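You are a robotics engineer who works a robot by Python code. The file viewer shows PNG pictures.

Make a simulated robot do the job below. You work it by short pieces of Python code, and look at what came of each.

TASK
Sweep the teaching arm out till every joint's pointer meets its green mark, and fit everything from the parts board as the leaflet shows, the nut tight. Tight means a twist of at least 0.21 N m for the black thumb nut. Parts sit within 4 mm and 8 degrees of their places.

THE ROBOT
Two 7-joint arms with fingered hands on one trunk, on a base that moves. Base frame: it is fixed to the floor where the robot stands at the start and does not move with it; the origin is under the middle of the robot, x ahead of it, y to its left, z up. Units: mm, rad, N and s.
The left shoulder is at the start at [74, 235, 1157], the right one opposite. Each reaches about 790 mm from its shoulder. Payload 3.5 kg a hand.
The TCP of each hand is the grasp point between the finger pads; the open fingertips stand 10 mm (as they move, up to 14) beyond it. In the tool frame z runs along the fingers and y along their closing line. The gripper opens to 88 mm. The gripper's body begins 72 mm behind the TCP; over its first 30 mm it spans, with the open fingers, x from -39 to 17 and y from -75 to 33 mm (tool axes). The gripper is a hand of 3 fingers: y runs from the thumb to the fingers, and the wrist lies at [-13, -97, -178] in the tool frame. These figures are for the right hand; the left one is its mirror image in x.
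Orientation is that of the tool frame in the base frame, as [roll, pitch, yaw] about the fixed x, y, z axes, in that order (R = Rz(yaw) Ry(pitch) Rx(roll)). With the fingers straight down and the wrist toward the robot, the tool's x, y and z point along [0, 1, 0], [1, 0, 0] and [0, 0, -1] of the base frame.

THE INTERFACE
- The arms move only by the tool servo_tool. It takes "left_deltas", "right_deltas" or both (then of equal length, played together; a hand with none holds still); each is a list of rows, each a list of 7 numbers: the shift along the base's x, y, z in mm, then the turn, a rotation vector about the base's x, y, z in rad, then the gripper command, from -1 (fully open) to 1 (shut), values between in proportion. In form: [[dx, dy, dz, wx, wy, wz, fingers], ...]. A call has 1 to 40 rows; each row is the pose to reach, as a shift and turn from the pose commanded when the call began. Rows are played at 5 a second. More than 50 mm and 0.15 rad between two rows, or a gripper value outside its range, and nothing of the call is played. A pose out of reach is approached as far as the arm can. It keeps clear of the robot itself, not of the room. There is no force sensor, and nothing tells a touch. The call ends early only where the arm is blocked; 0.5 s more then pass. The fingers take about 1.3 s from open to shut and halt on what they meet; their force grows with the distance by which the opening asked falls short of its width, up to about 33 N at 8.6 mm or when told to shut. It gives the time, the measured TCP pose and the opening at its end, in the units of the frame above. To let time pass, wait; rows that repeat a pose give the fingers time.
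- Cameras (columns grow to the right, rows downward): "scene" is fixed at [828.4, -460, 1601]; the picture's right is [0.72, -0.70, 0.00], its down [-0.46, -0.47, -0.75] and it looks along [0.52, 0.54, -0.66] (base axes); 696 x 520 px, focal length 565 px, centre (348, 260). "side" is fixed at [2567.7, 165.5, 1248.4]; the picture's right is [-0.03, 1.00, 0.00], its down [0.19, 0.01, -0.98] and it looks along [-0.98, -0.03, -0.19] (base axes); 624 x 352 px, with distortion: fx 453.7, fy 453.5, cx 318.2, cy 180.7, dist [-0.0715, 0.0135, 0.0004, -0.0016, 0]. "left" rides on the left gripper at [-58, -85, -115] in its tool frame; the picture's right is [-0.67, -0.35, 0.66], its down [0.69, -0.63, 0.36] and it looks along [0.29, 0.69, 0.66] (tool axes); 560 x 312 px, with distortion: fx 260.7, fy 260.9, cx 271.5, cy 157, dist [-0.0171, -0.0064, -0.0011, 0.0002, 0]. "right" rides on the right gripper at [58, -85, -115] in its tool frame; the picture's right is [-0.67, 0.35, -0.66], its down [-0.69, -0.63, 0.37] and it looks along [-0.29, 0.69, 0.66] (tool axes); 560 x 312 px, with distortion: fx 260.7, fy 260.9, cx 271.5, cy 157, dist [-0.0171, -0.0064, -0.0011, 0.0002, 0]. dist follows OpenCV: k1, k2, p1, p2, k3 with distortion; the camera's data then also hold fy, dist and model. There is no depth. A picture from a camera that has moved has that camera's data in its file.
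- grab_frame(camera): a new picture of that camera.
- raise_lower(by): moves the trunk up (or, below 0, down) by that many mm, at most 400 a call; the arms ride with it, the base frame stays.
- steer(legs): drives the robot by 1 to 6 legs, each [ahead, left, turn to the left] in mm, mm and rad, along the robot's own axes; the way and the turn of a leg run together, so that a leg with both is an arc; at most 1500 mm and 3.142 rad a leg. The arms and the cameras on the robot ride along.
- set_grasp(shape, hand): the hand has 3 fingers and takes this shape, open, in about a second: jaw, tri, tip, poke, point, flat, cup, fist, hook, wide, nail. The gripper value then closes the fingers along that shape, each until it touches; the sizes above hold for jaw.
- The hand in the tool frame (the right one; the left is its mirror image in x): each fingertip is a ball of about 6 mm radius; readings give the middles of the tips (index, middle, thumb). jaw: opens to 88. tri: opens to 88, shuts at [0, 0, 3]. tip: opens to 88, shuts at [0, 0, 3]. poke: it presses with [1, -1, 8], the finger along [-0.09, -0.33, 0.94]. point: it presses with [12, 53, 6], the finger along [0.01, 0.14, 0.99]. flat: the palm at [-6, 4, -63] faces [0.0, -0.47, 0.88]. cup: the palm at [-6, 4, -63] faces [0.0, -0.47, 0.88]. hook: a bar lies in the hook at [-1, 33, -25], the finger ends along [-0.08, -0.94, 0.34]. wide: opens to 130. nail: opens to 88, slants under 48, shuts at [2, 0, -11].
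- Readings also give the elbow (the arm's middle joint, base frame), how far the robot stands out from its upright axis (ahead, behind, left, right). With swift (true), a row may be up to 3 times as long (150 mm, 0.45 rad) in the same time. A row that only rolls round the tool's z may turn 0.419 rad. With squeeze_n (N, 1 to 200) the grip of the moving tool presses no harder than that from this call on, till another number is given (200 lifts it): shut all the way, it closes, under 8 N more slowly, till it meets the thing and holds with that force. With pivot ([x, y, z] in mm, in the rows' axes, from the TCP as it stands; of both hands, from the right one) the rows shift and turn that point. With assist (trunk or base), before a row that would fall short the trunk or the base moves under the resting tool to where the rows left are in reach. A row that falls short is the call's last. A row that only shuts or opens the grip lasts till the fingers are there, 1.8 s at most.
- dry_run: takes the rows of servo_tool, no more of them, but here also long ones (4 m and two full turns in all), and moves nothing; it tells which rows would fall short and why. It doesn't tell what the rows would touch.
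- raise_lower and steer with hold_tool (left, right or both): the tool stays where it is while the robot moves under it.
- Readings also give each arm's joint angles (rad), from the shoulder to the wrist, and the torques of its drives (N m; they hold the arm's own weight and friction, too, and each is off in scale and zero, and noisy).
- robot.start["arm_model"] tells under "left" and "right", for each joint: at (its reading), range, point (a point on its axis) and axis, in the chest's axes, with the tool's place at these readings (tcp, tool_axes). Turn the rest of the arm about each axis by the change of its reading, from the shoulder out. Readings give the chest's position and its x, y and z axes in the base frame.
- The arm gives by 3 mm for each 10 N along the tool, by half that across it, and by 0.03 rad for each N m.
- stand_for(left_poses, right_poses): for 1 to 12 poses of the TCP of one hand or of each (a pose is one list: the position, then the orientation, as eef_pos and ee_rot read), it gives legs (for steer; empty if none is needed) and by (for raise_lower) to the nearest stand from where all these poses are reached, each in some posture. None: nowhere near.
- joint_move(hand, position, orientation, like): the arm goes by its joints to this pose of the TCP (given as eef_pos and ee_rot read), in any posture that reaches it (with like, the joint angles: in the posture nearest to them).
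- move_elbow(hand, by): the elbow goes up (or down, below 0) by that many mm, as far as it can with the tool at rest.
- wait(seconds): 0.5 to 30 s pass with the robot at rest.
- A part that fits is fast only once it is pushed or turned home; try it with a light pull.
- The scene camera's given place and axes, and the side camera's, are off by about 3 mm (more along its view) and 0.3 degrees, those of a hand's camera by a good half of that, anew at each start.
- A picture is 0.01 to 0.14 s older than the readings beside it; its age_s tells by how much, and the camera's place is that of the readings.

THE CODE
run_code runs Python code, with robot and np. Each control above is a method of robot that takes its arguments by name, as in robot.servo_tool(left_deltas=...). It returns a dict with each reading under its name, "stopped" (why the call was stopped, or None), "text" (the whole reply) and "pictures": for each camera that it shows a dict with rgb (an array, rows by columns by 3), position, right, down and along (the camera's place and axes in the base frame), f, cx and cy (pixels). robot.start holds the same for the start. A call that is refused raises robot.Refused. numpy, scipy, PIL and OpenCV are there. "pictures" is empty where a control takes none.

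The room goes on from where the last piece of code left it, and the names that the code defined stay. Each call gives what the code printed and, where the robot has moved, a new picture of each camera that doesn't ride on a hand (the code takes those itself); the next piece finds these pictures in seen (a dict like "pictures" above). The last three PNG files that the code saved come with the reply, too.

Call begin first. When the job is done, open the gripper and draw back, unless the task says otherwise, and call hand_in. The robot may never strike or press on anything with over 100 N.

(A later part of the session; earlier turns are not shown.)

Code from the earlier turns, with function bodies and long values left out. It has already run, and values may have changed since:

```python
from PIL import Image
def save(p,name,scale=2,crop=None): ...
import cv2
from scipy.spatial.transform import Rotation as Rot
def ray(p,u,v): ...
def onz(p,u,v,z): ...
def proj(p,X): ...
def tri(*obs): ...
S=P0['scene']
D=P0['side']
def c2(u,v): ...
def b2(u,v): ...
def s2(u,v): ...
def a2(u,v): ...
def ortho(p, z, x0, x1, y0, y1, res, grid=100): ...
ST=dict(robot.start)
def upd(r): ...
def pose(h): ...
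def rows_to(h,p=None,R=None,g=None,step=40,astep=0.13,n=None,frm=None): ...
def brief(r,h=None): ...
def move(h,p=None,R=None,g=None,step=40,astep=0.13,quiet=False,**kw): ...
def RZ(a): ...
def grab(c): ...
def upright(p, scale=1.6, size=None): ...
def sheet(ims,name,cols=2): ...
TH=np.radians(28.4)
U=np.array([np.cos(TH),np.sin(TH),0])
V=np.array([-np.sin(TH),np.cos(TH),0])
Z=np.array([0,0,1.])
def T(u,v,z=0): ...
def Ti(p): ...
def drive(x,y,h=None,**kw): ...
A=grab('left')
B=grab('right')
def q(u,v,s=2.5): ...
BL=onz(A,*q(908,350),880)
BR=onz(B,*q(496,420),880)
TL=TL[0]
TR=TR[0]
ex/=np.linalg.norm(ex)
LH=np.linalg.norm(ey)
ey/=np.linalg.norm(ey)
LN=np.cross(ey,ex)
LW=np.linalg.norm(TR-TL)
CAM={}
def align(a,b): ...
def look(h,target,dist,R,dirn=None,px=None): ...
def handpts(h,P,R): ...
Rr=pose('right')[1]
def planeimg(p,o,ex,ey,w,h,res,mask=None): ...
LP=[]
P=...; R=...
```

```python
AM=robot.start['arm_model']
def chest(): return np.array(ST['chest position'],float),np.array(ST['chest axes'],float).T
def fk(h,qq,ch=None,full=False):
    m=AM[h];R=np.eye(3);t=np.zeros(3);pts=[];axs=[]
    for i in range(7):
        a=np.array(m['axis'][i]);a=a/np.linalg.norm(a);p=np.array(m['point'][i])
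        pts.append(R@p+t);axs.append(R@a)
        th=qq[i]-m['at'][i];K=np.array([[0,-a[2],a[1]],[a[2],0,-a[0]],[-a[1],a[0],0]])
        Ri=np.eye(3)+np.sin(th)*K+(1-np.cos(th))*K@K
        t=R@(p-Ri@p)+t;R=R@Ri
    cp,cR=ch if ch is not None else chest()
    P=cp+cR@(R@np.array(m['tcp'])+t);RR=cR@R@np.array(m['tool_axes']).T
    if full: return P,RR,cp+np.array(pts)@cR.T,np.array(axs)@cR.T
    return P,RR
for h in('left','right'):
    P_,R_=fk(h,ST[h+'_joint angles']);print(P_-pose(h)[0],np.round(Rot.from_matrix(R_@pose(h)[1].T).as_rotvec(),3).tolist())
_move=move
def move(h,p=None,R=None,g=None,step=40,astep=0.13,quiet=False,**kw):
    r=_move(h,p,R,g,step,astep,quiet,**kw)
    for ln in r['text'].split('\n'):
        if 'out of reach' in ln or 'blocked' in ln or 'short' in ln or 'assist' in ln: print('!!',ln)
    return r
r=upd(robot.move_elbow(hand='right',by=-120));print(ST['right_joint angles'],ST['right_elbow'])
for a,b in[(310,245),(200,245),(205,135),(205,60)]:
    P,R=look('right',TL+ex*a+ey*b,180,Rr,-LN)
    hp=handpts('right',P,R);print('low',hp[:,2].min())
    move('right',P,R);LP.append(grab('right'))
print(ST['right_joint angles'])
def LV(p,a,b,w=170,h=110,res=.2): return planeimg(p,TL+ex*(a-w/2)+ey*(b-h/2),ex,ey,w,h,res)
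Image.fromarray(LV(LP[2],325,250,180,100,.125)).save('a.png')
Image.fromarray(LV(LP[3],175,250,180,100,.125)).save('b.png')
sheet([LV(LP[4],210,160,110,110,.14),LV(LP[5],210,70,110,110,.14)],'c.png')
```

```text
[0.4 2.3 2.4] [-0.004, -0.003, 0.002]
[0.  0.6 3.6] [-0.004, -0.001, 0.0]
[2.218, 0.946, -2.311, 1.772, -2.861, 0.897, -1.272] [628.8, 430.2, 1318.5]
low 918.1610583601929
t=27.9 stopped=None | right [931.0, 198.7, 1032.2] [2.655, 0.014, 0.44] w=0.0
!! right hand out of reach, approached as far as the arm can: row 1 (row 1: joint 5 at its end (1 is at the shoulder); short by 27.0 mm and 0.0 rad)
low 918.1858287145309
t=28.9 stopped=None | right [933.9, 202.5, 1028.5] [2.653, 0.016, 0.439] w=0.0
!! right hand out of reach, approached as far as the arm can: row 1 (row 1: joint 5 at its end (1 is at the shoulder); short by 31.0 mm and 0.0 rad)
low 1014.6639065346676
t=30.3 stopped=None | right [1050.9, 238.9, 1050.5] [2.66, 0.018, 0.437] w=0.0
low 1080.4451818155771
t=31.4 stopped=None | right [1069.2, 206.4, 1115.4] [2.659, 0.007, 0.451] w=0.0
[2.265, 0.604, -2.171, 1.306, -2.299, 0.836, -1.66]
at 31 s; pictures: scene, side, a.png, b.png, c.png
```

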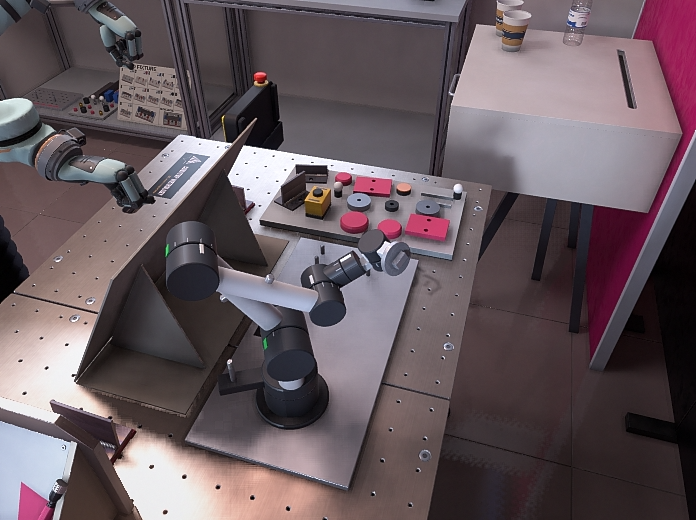

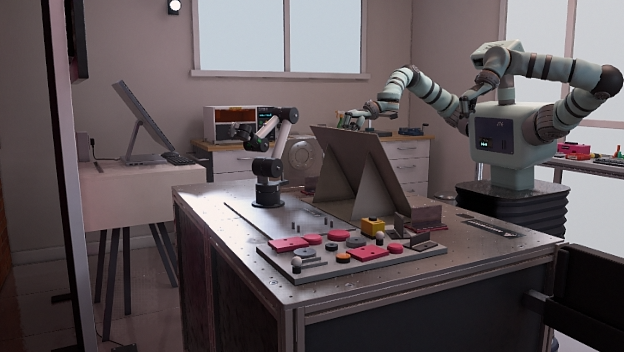

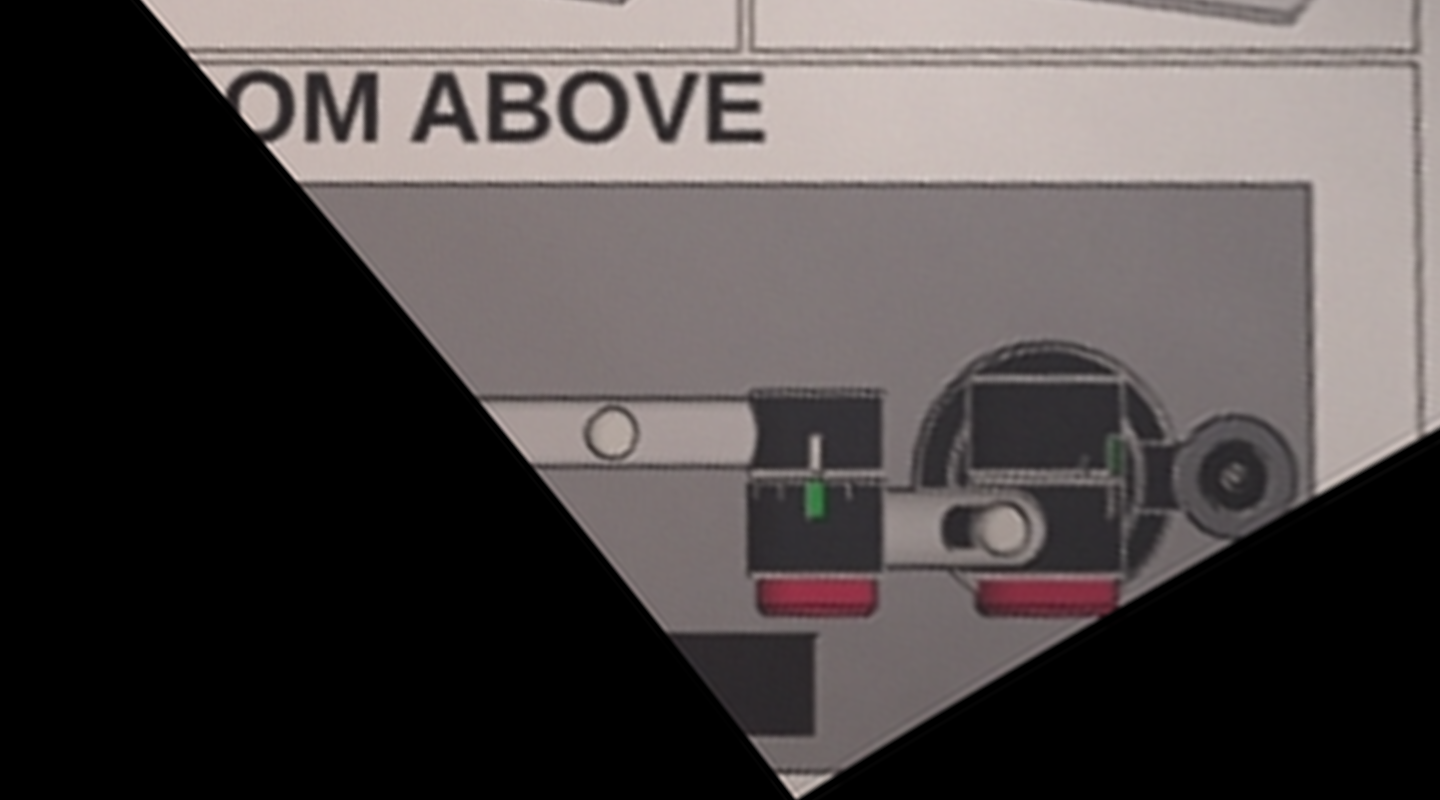

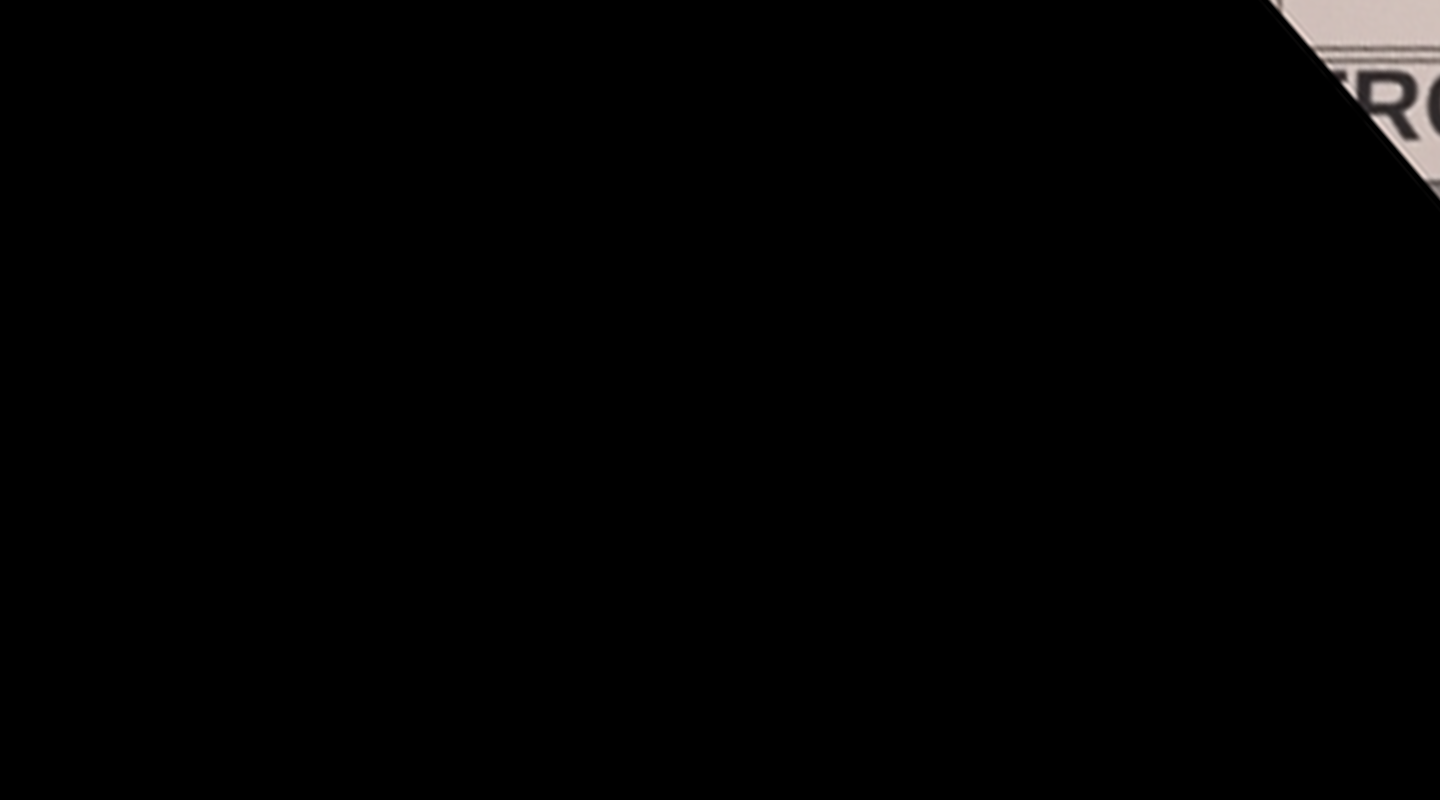

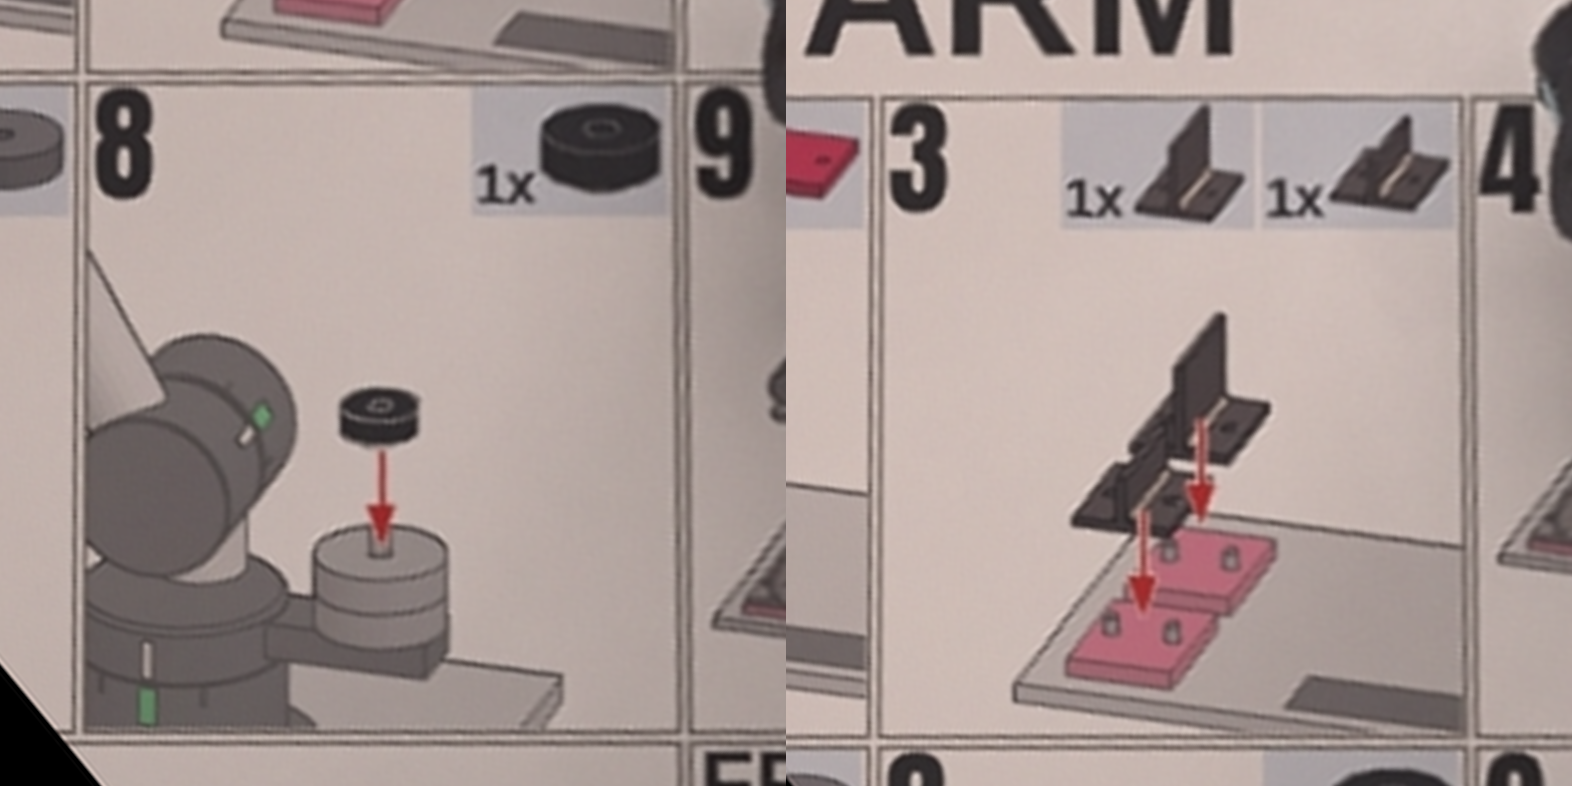

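```python
def dry(h,p,R,**kw):
    t=robot.dry_run(**{h+'_deltas':rows_to(h,p,R,**kw)})['text'];return t.split('\n')[0]
LQ={}
for a,b in[(125,70),(125,160),(170,245),(290,250)]:
    P,R=look('right',TL+ex*a+ey*b,180,Rr,-LN)
    print(dry('right',P,R))
    move('right',P,R);LQ[a,b]=grab('right')
print(ST['right_joint angles'])
Image.fromarray(LV(LQ[290,250],315,250,160,100,.125)).save('a.png')
Image.fromarray(LV(LQ[170,245],170,250,160,100,.125)).save('b.png')
sheet([LV(LQ[125,70],125,70,110,110,.14),LV(LQ[125,160],125,160,110,110,.14)],'c.png')
```

```text
every row is in reach
t=32.5 stopped=None | right [1135.0, 252.3, 1106.9] [2.654, 0.016, 0.442] w=0.0
every row is in reach
t=33.5 stopped=None | right [1117.4, 289.2, 1027.3] [2.652, 0.015, 0.442] w=0.0
every row is in reach
t=34.5 stopped=None | right [1053.3, 302.1, 952.0] [2.65, 0.013, 0.443] w=0.0
right hand would fall short: row 2, 3 (row 2: joint 3, 5 at its end (1 is at the shoulder); short by 20.0 mm and 0.0 rad; another posture of the arm reaches the last pose; with assist the robot looks for a place from which the rows are in reach)
t=35.4 stopped=None | right [1002.3, 275.2, 950.5] [2.663, 0.011, 0.443] w=0.0
!! right hand out of reach, approached as far as the arm can: row 2 (row 2: joint 3, 5 at its end (1 is at the shoulder); short by 21.0 mm and 0.0 rad)
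[2.286, 0.41, -2.562, 1.765, -2.873, 1.009, -0.745]
at 35 s; pictures: scene, side, a.png, b.png, c.png
```

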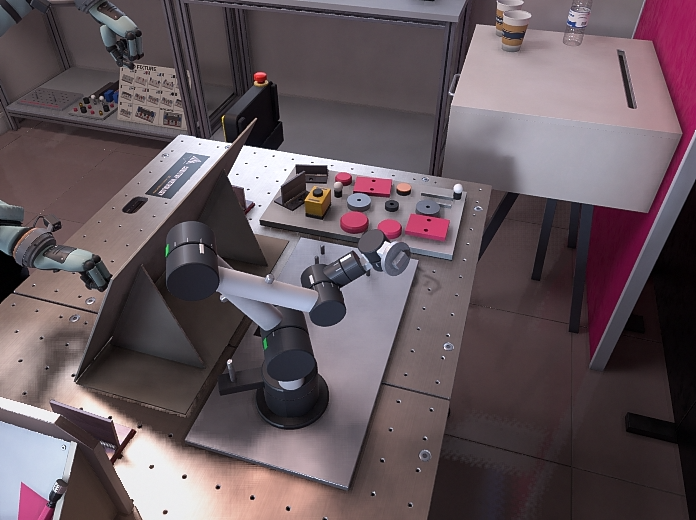

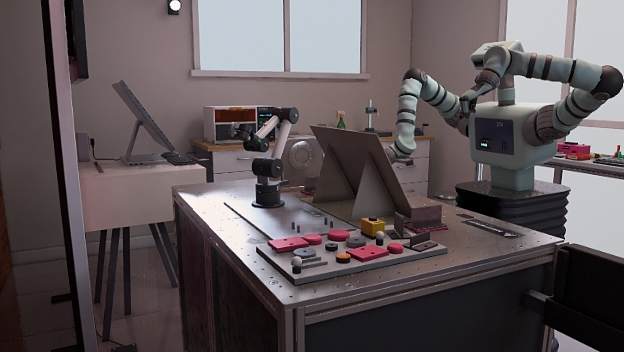

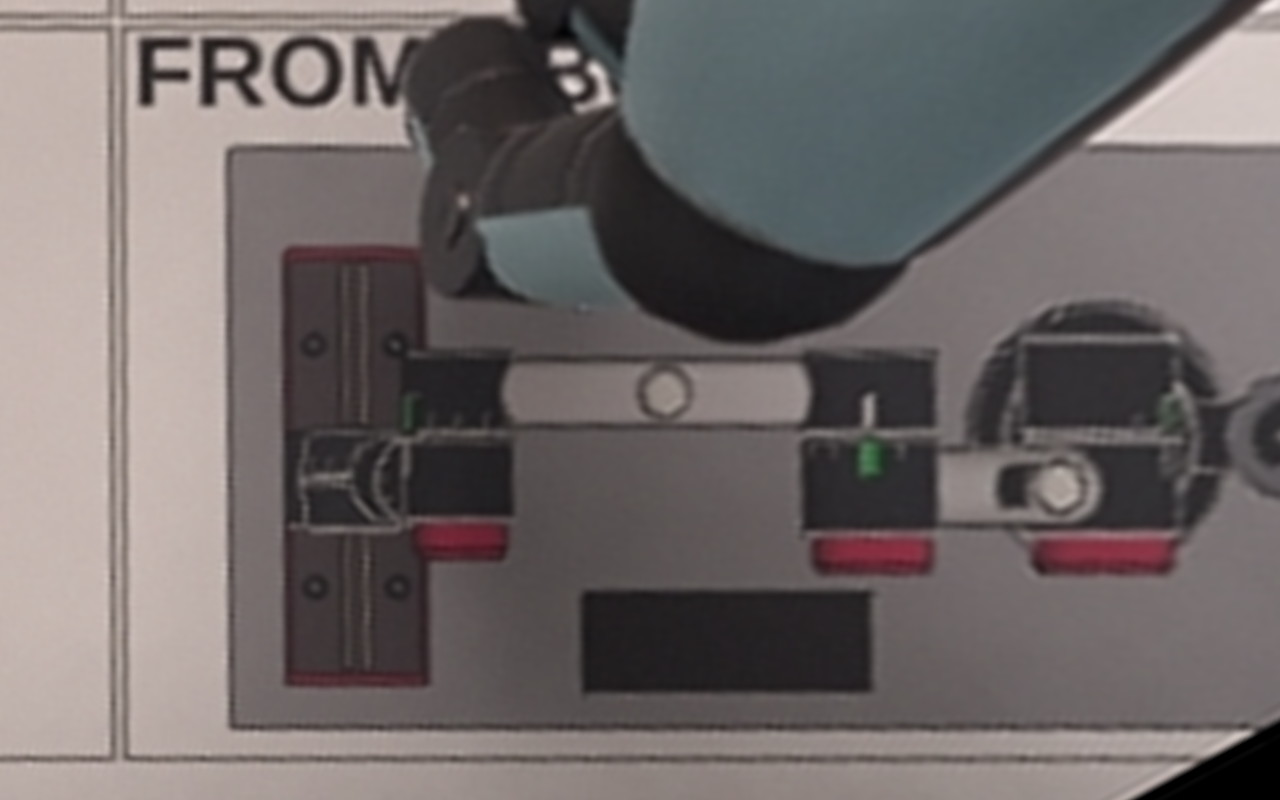

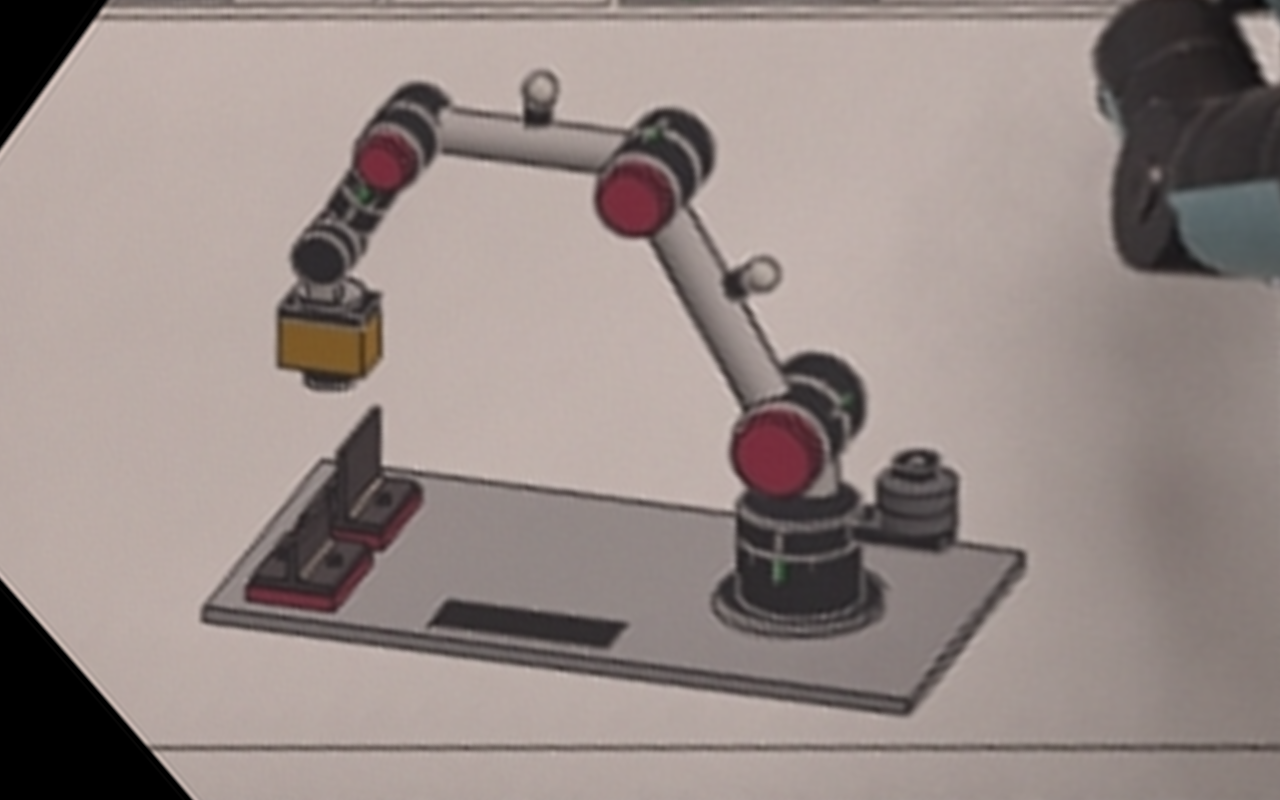

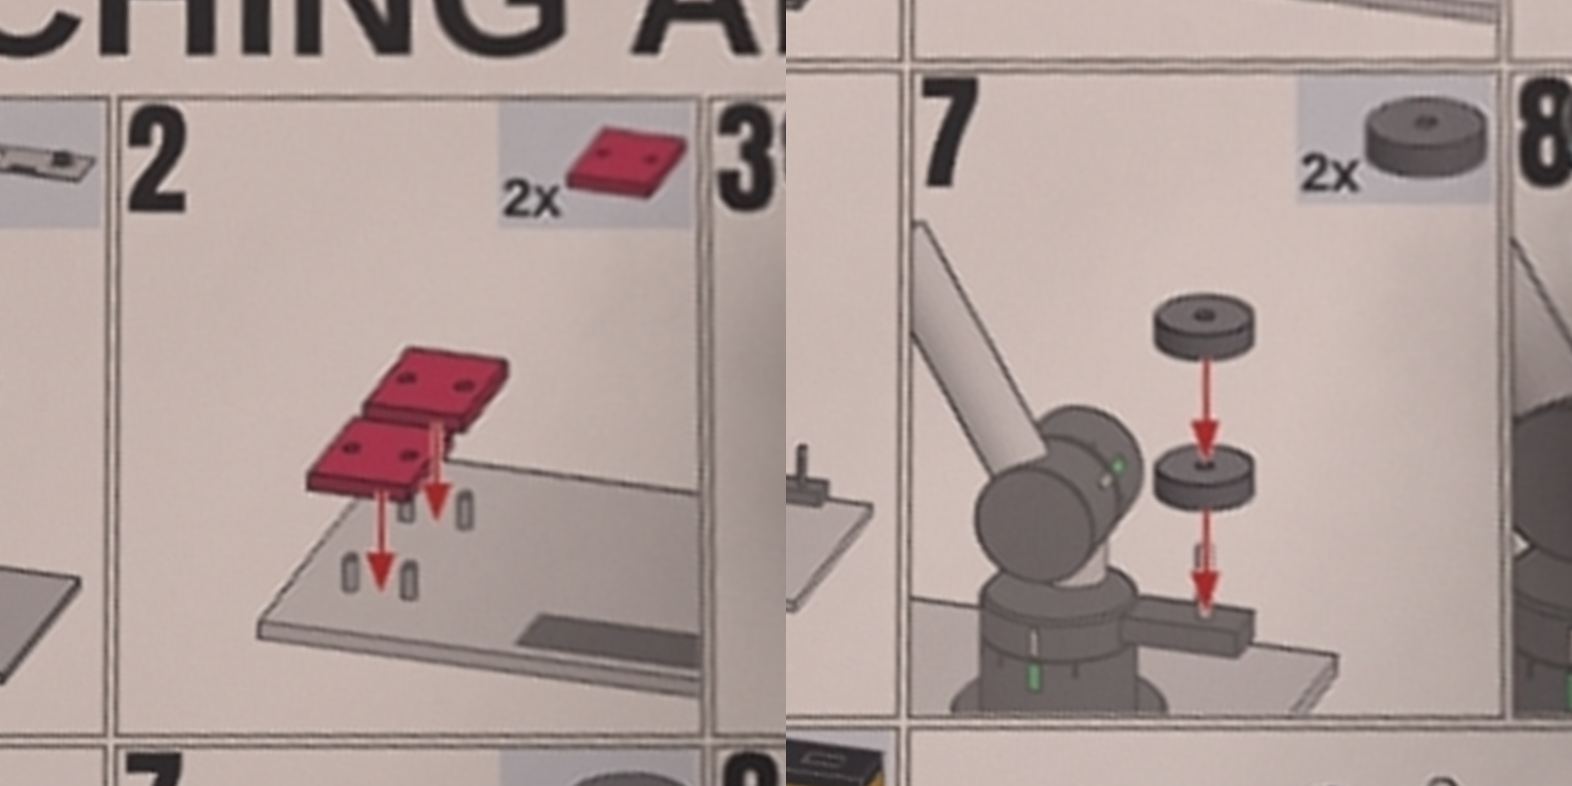

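```python
for a,b,d in[(170,235,200),(55,245,175),(50,160,175),(50,70,175)]:
    P,R=look('right',TL+ex*a+ey*b,d,Rr,-LN)
    print(dry('right',P,R))
    move('right',P,R);LQ[a,b]=grab('right')
print(ST['right_joint angles'])
Image.fromarray(LV(LQ[55,245],50,250,100,100,.1)).save('a.png')
Image.fromarray(LV(LQ[50,160],50,160,100,100,.1)).save('b.png')
Image.fromarray(LV(LQ[50,70],50,70,100,100,.1)).save('c.png')
```

```text
every row is in reach
t=36.2 stopped=None | right [1049.6, 313.8, 973.2] [2.662, 0.022, 0.441] w=0.0
every row is in reach
t=37.4 stopped=None | right [1157.9, 353.9, 949.2] [2.651, 0.014, 0.438] w=0.0
every row is in reach
t=38.5 stopped=None | right [1183.8, 319.5, 1026.9] [2.655, 0.012, 0.447] w=0.0
every row is in reach
t=39.5 stopped=None | right [1202.0, 282.6, 1103.4] [2.657, 0.012, 0.447] w=0.0
[2.187, 0.133, -2.08, 0.766, -2.08, 0.984, -1.916]
at 39 s; pictures: scene, side, a.png, b.png, c.png
```

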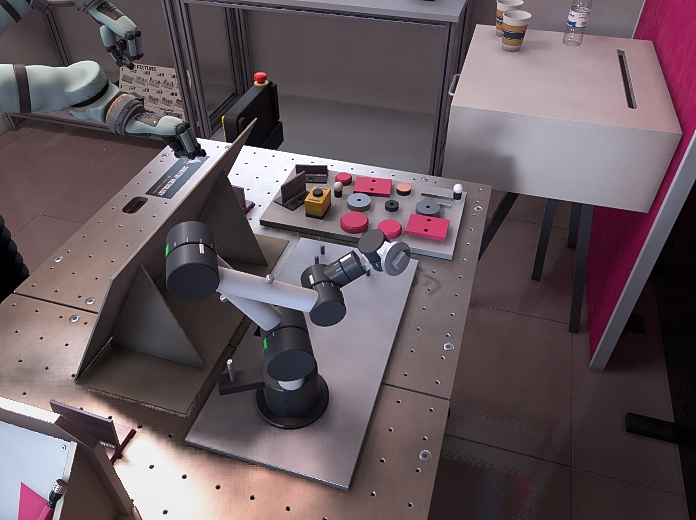

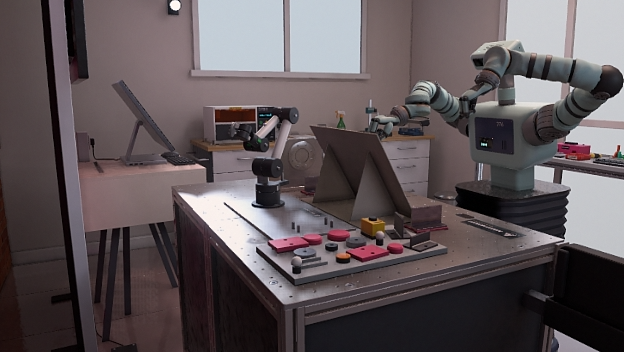

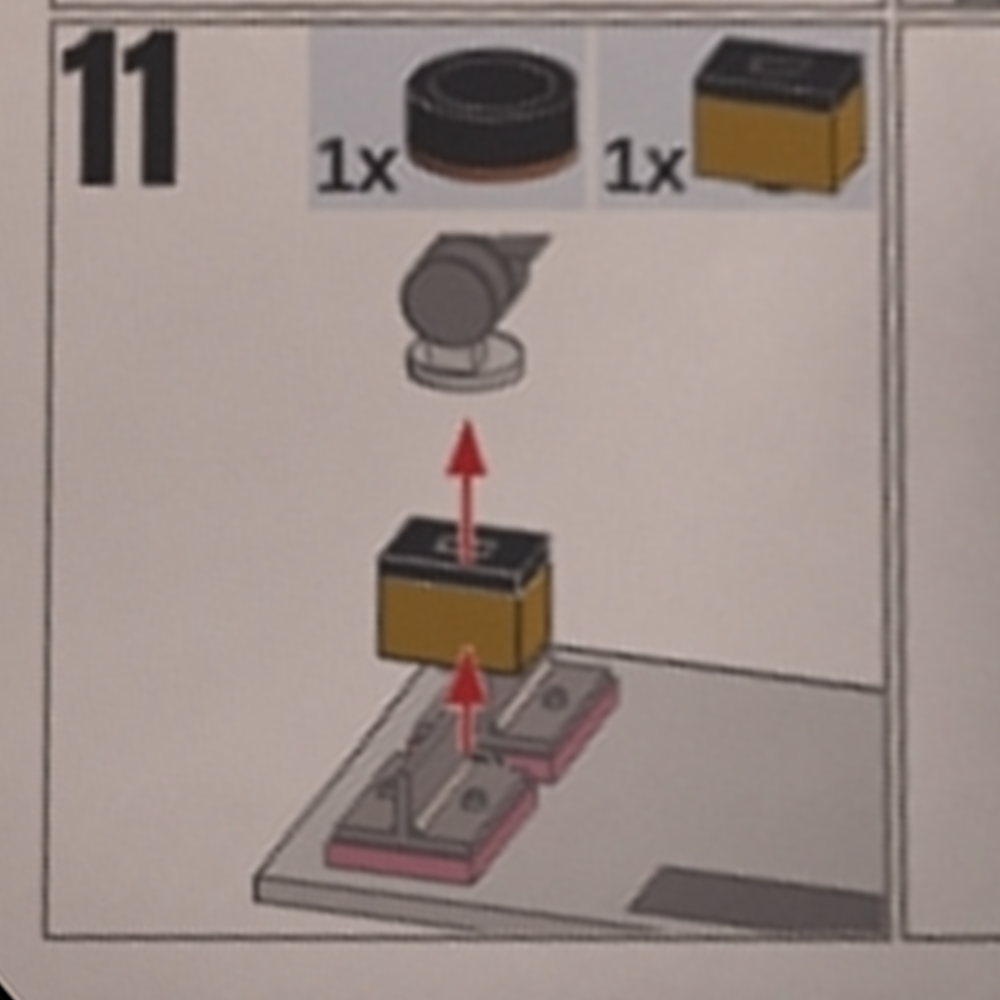

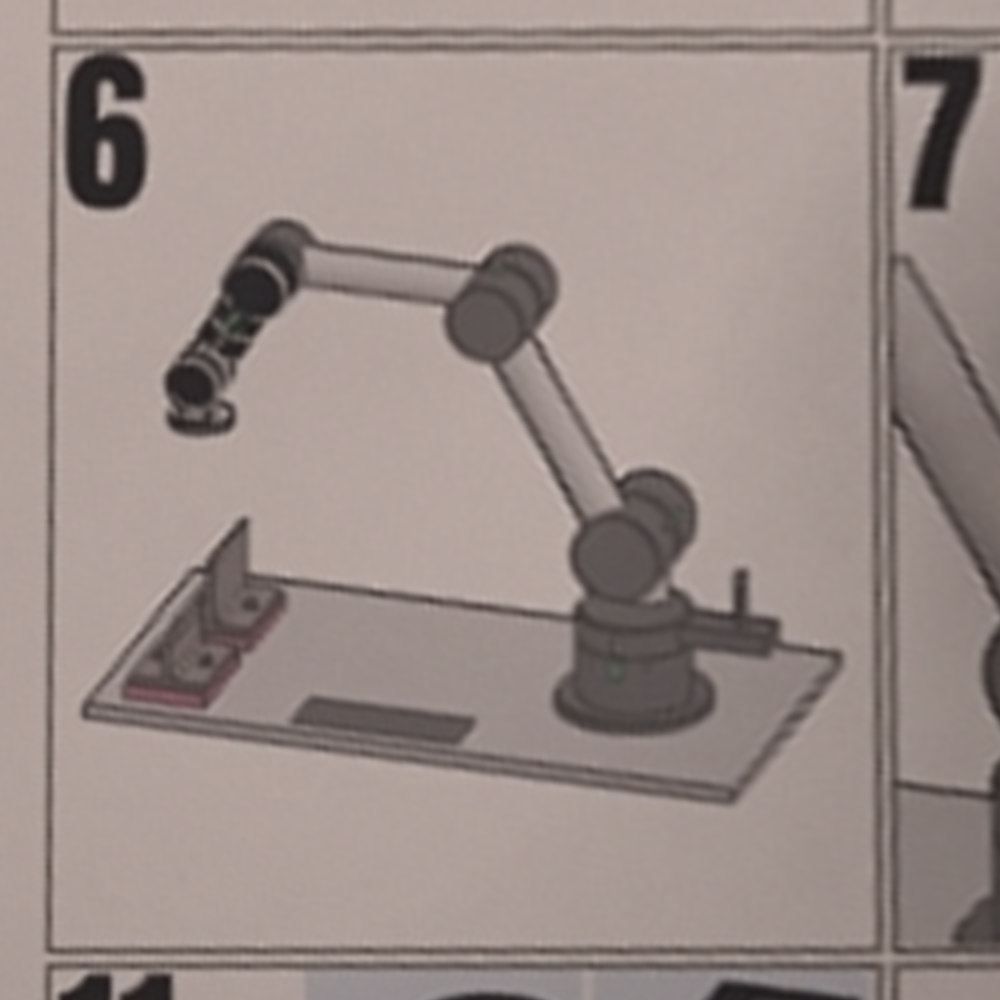

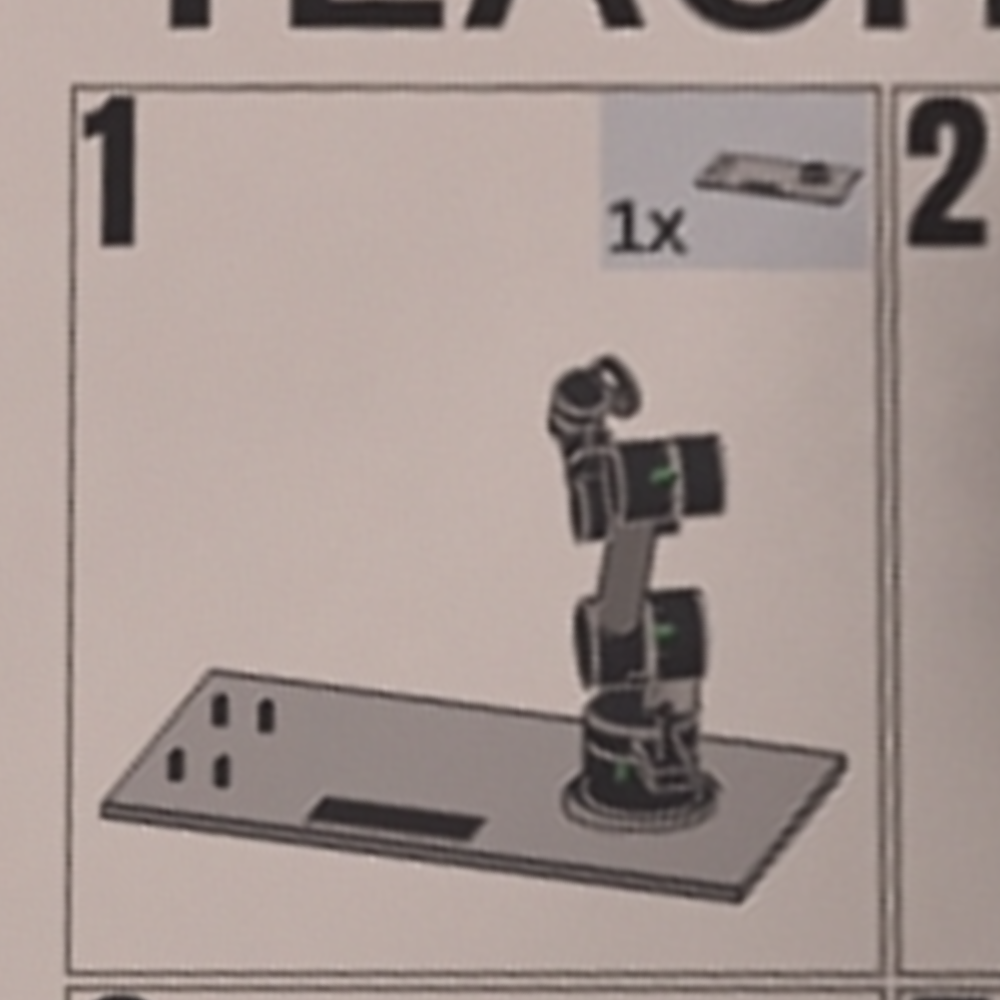

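```python
import time
def homepose(h,fwd=450,lat=230,z=1230):
    x,y,hd=ST['robot x, y, heading'];s=1 if h=='left' else -1
    return np.array([x,y,0])+RZ(hd)@np.array([fwd,s*lat,z+ST['chest position'][2]-1148]),RZ(hd)@np.array([[0,1,0],[1,0,0],[0,0,-1.]]).T
P,R=pose('right');move('right',P+V*90+Z*60)
move('right',*homepose('right',480,220,1190))
r=drive(*T(-130,1230)[:2])
SV=[]
P,R=pose('left')
for a in (0,.6,1.2):
    move('left',P,RZ(a)@R);SV.append(grab('left'))
SV.append(grab('right'))
sheet([upright(p,1.2) for p in SV],'a.png')
```

```text
t=40.5 stopped=None | right [1159.8, 361.4, 1162.4] [2.652, 0.012, 0.447] w=0.0
t=42.7 stopped=None | right [817.9, 343.9, 1189.5] [3.137, 0.0, 0.49] w=0.0
base [1110.9, 1100.2, -1.072] T [-132. 1230.    0.] None t 45.3
t=45.8 stopped=None | left [1577.9, 788.7, 1174.0] [-3.136, 0.001, 0.501] w=0.0
t=47.4 stopped=None | left [1576.0, 785.6, 1172.3] [3.14, 0.002, 1.104] w=0.0
t=49.3 stopped=None | left [1575.2, 787.6, 1173.1] [-3.136, -0.009, 1.695] w=0.0
at 49 s; pictures: scene, side, a.png
```

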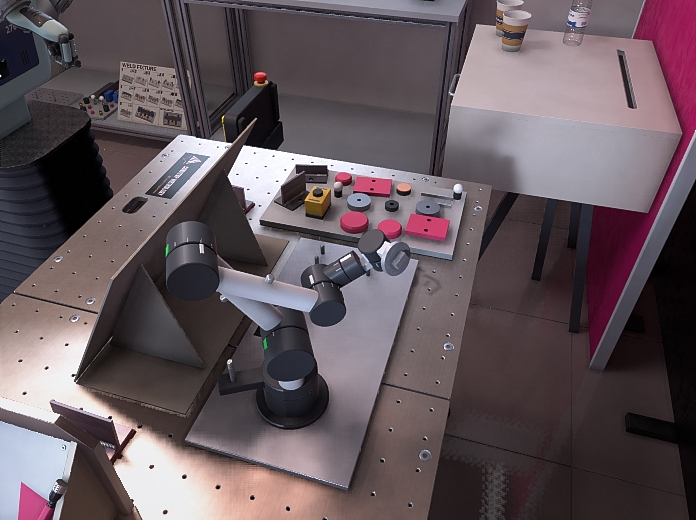

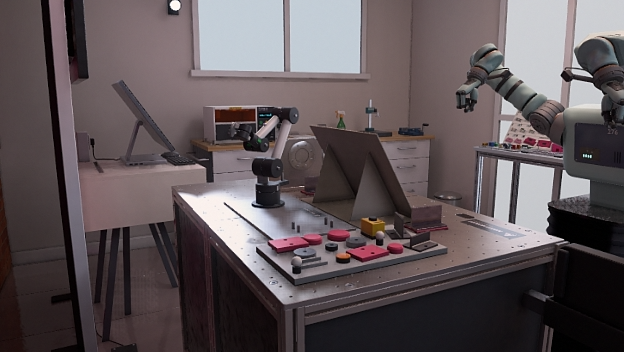

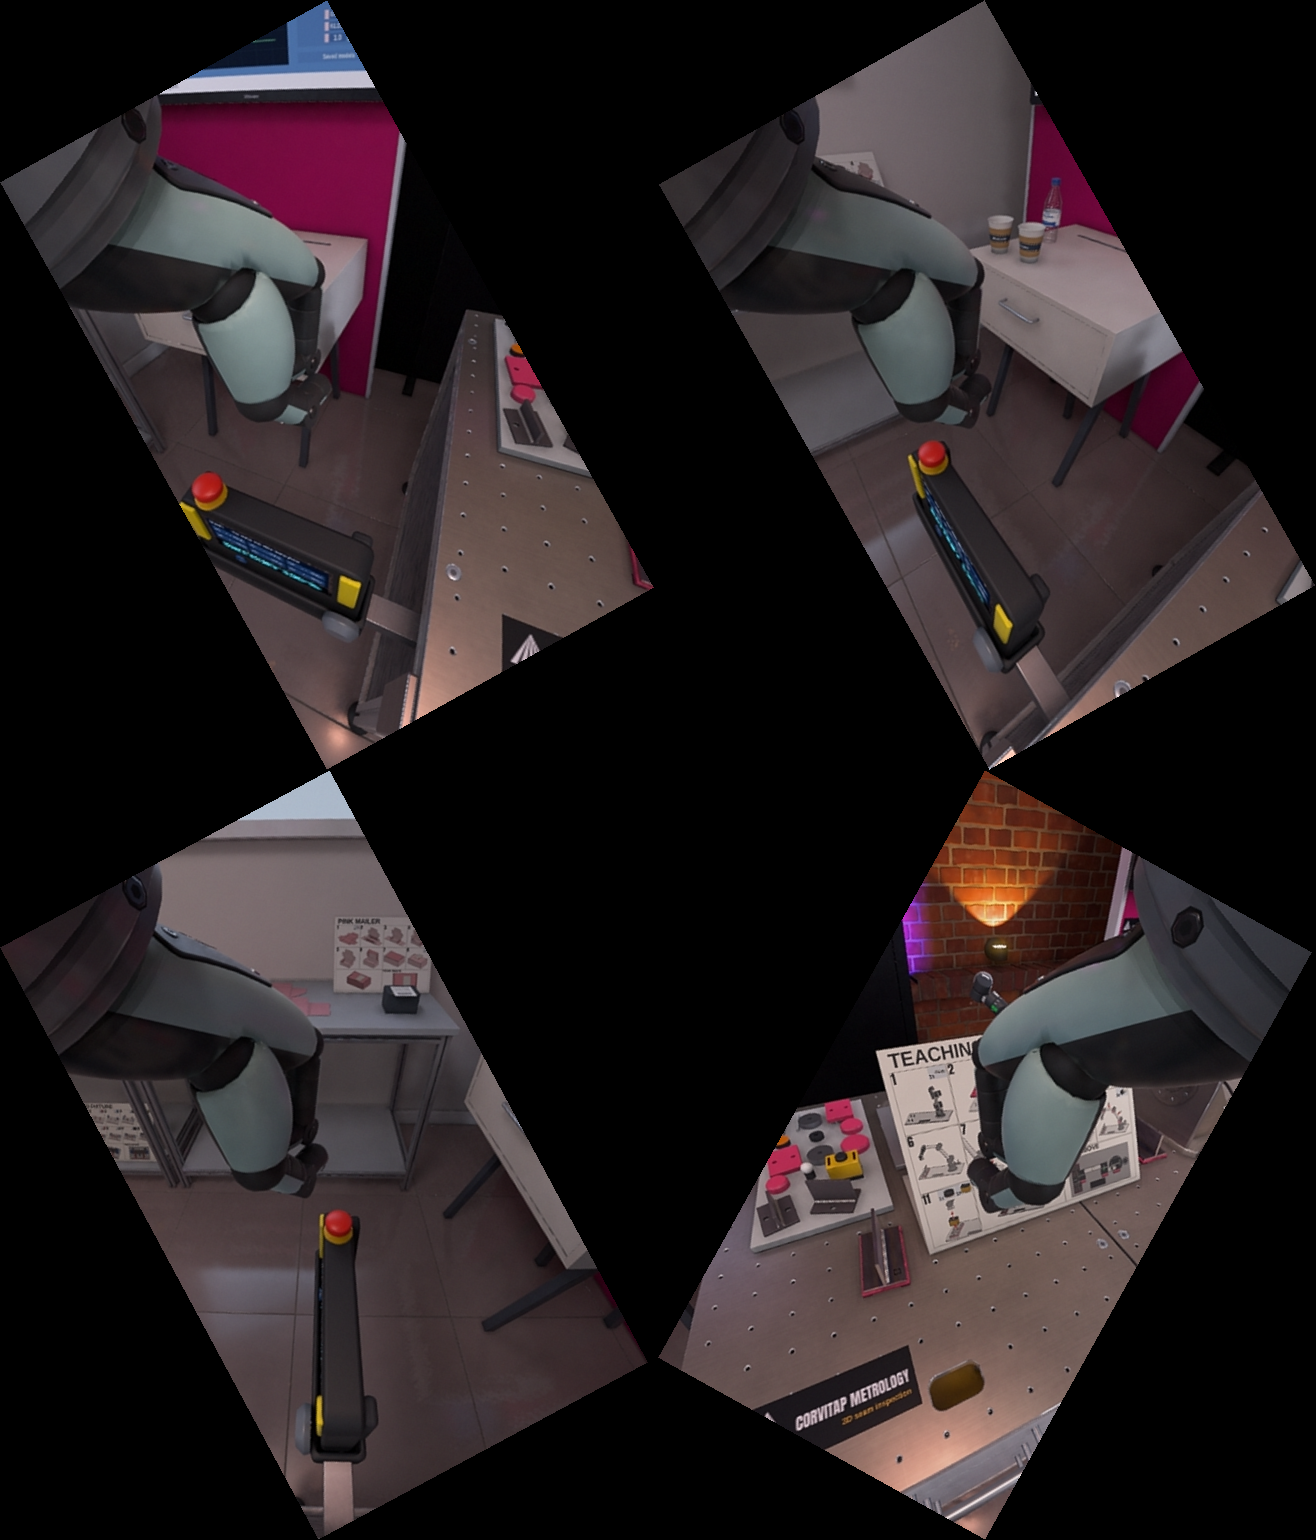

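```python
for i in range(3): save(SV[i],'abc'[i]+'.png',2)
def orthoT(p,z,u0,u1,v0,v1,res,grid=100,sc=.4):
    # up=+u, left=+v
    im=planeimg(p,T(u1,v1,z),-V,-U,v1-v0,u1-u0,res)
    if grid:
        for x in np.arange(np.ceil(u0/grid)*grid,u1,grid):
            i=int(round((u1-x)/res)); im[max(0,i):i+1,::4]=(0,255,255);cv2.putText(im,'%d'%x,(2,i-2),0,sc,(255,255,0),1)
        for y in np.arange(np.ceil(v0/grid)*grid,v1,grid):
            j=int(round((v1-y)/res)); im[::4,max(0,j):j+1]=(0,255,255);cv2.putText(im,'%d'%y,(j+2,12),0,sc,(255,255,0),1)
    return im
```

```text
at 49 s; pictures: a.png, b.png, c.png
```

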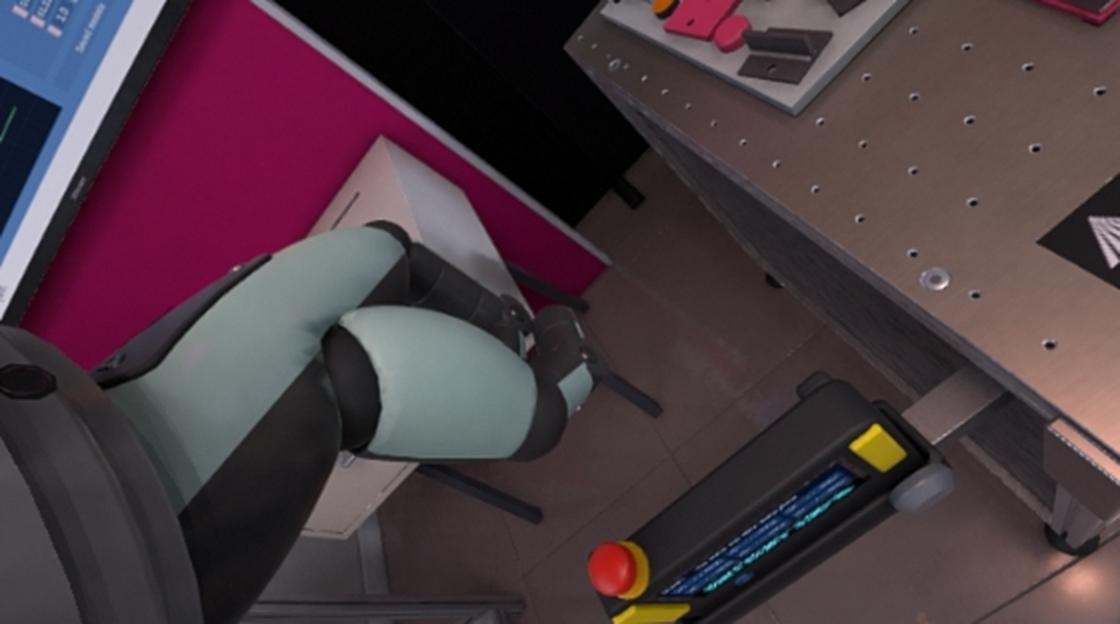

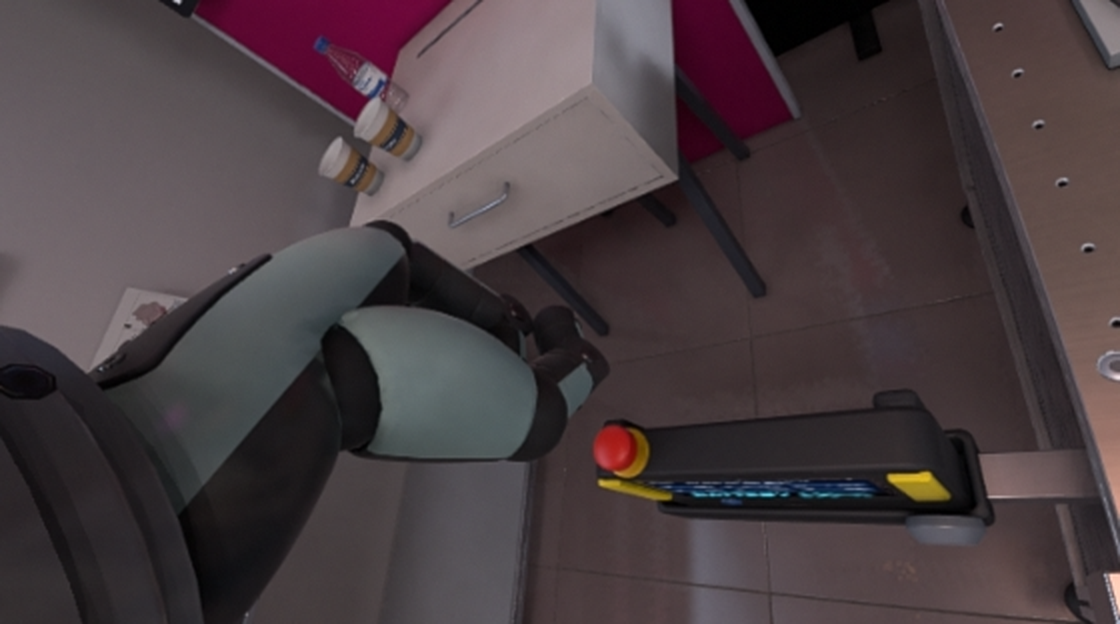

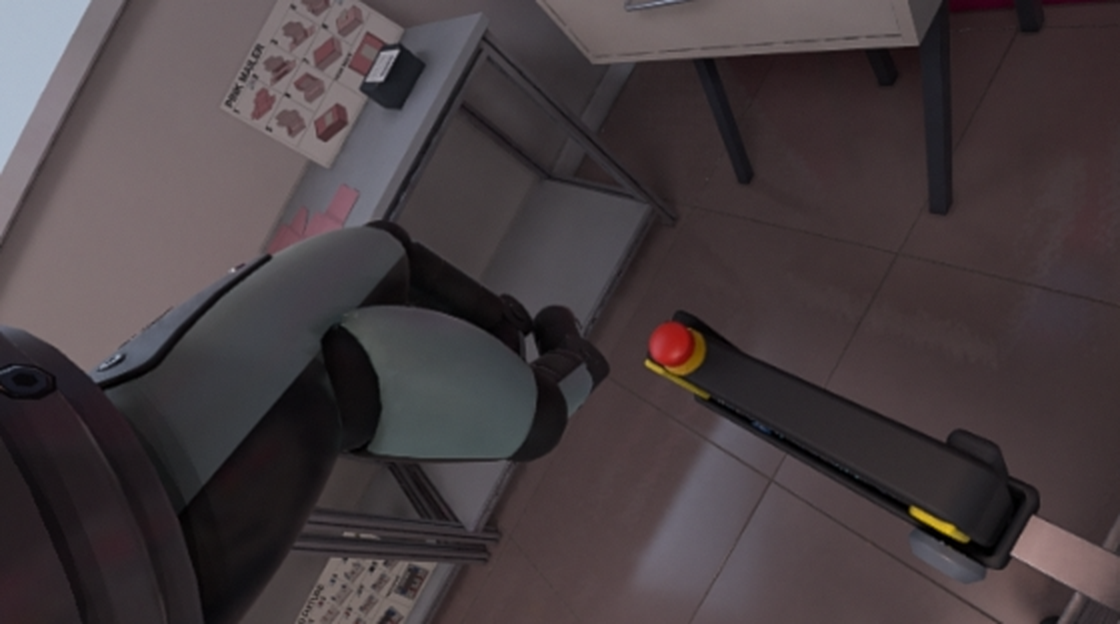

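```python
def tt(n,*o):
    X,e=tri(*o);print(n,Ti(X),np.round(e,1));return X
tt('estop',(S,260,77),(SV[1],*q(616,448,2)),(SV[0],*q(612,568,2)))
tt('desk top near',(S,*s2(996,232)),(SV[1],*q(592,87,2)))
tt('desk bot near',(SV[2],*q(920,42,2)),(SV[1],*q(677,179,2)))
tt('desk top back',(S,*s2(1499,294)),(SV[0],*q(381,135,2)))
for n,p,u,v in[('leg1',SV[2],938,212),('leg2',SV[2],745,182),('shelf',SV[2],675,220),('shelf2',SV[2],495,545),('pink',SV[1],800,118),('blackfoot',SV[1],868,58),('blackfoot',SV[0],637,205),('curtain',SV[0],575,228),('curtain',SV[0],648,148)]:
    print(n,Ti(onz(p,*q(u,v,2),0)))
tt('pin a',(S,*c2(495,635)),(D,*b2(858,700)))
tt('pin b',(S,*c2(459,700)),(D,*b2(828,685)))
for n,uv in[('bp near left',s2(408,972)),('bp near right',s2(766,1072)),('bp far right',s2(920,572)),('bp far left',s2(661,523))]:
    print(n,Ti(onz(S,*uv,882)))
tt('post top',(S,*s2(505,795)),(D,*b2(610,463)))
def P6(p,yaw): return list(map(float,p))+[float(np.pi),0.,float(yaw+np.pi/2)]
for n,p in[('post',T(-730,222,1000)),('pins',T(-340,222,900)),('board',T(-150,250,900))]:
  for yaw in (TH-np.pi/2,TH,TH+np.pi):
    r=robot.stand_for(left_poses=[P6(p,yaw)]);print(n,round(yaw,2),r['text'][:300])
```

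```text
estop [279.7 688.2 925.9] [2.  0.6 1.8]
desk top near [388.6 151.7 865.9] [0.2 0.2]
desk bot near [397.7 130.7 593.6] [0.5 0.5]
desk top back [ 398.6 -445.7  873.3] [3.6 3.6]
leg1 [472.3  92.5   0. ]
leg2 [981.6 103.9   0. ]
shelf [1148.   272.9    0. ]
shelf2 [1131.9 1481.3    0. ]
pink [ 310.8 -458.4    0. ]
blackfoot [ 114.9 -571.9    0. ]
blackfoot [ 118.3 -577.8    0. ]
curtain [ 343.9 -739.     0. ]
curtain [ -49.4 -749.5    0. ]
pin a [-353.3  283.7  910.8] [1.3 1.3]
pin b [-387.2  283.3  911.4] [0.8 0.8]
bp near left [-784.5  337.1  882. ]
bp near right [-779.8   98.7  882. ]
bp far right [-308.2  104.8  882. ]
bp far left [-312.2  344.6  882. ]
post top [-711.   286.8  989.7] [2. 2.]
post -1.08 legs: [[150.0, -450.0, 0.0], [0.0, 0.0, -1.571]]
by: 0.0
post 0.5 legs: None
by: None
post 3.64 legs: None
by: None
pins -1.08 legs: [[150.0, -75.0, 0.0], [0.0, 0.0, -1.571]]
by: -100.0
pins 0.5 legs: [[825.0, 375.0, 0.0], [0.0, 0.0, -1.571]]
by: -200.0
pins 3.64 legs: [[825.0, 375.0, 0.0], [0.0, 0.0, -1.571]]
by: 0.0
board -1.08 legs: [[225.0, 300.0, 0.0], [0.0, 0.0, -1.047]]
by: -200.0
board 0.5 legs: [[825.0, 375.0, 0.0], [0.0, 0.0, -1.571]]
by: 0.0
board 3.64 legs: [[825.0, 450.0, 0.0], [0.0, 0.0, -1.047]]
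by: 0.0
at 49 s; pictures: scene, side
```

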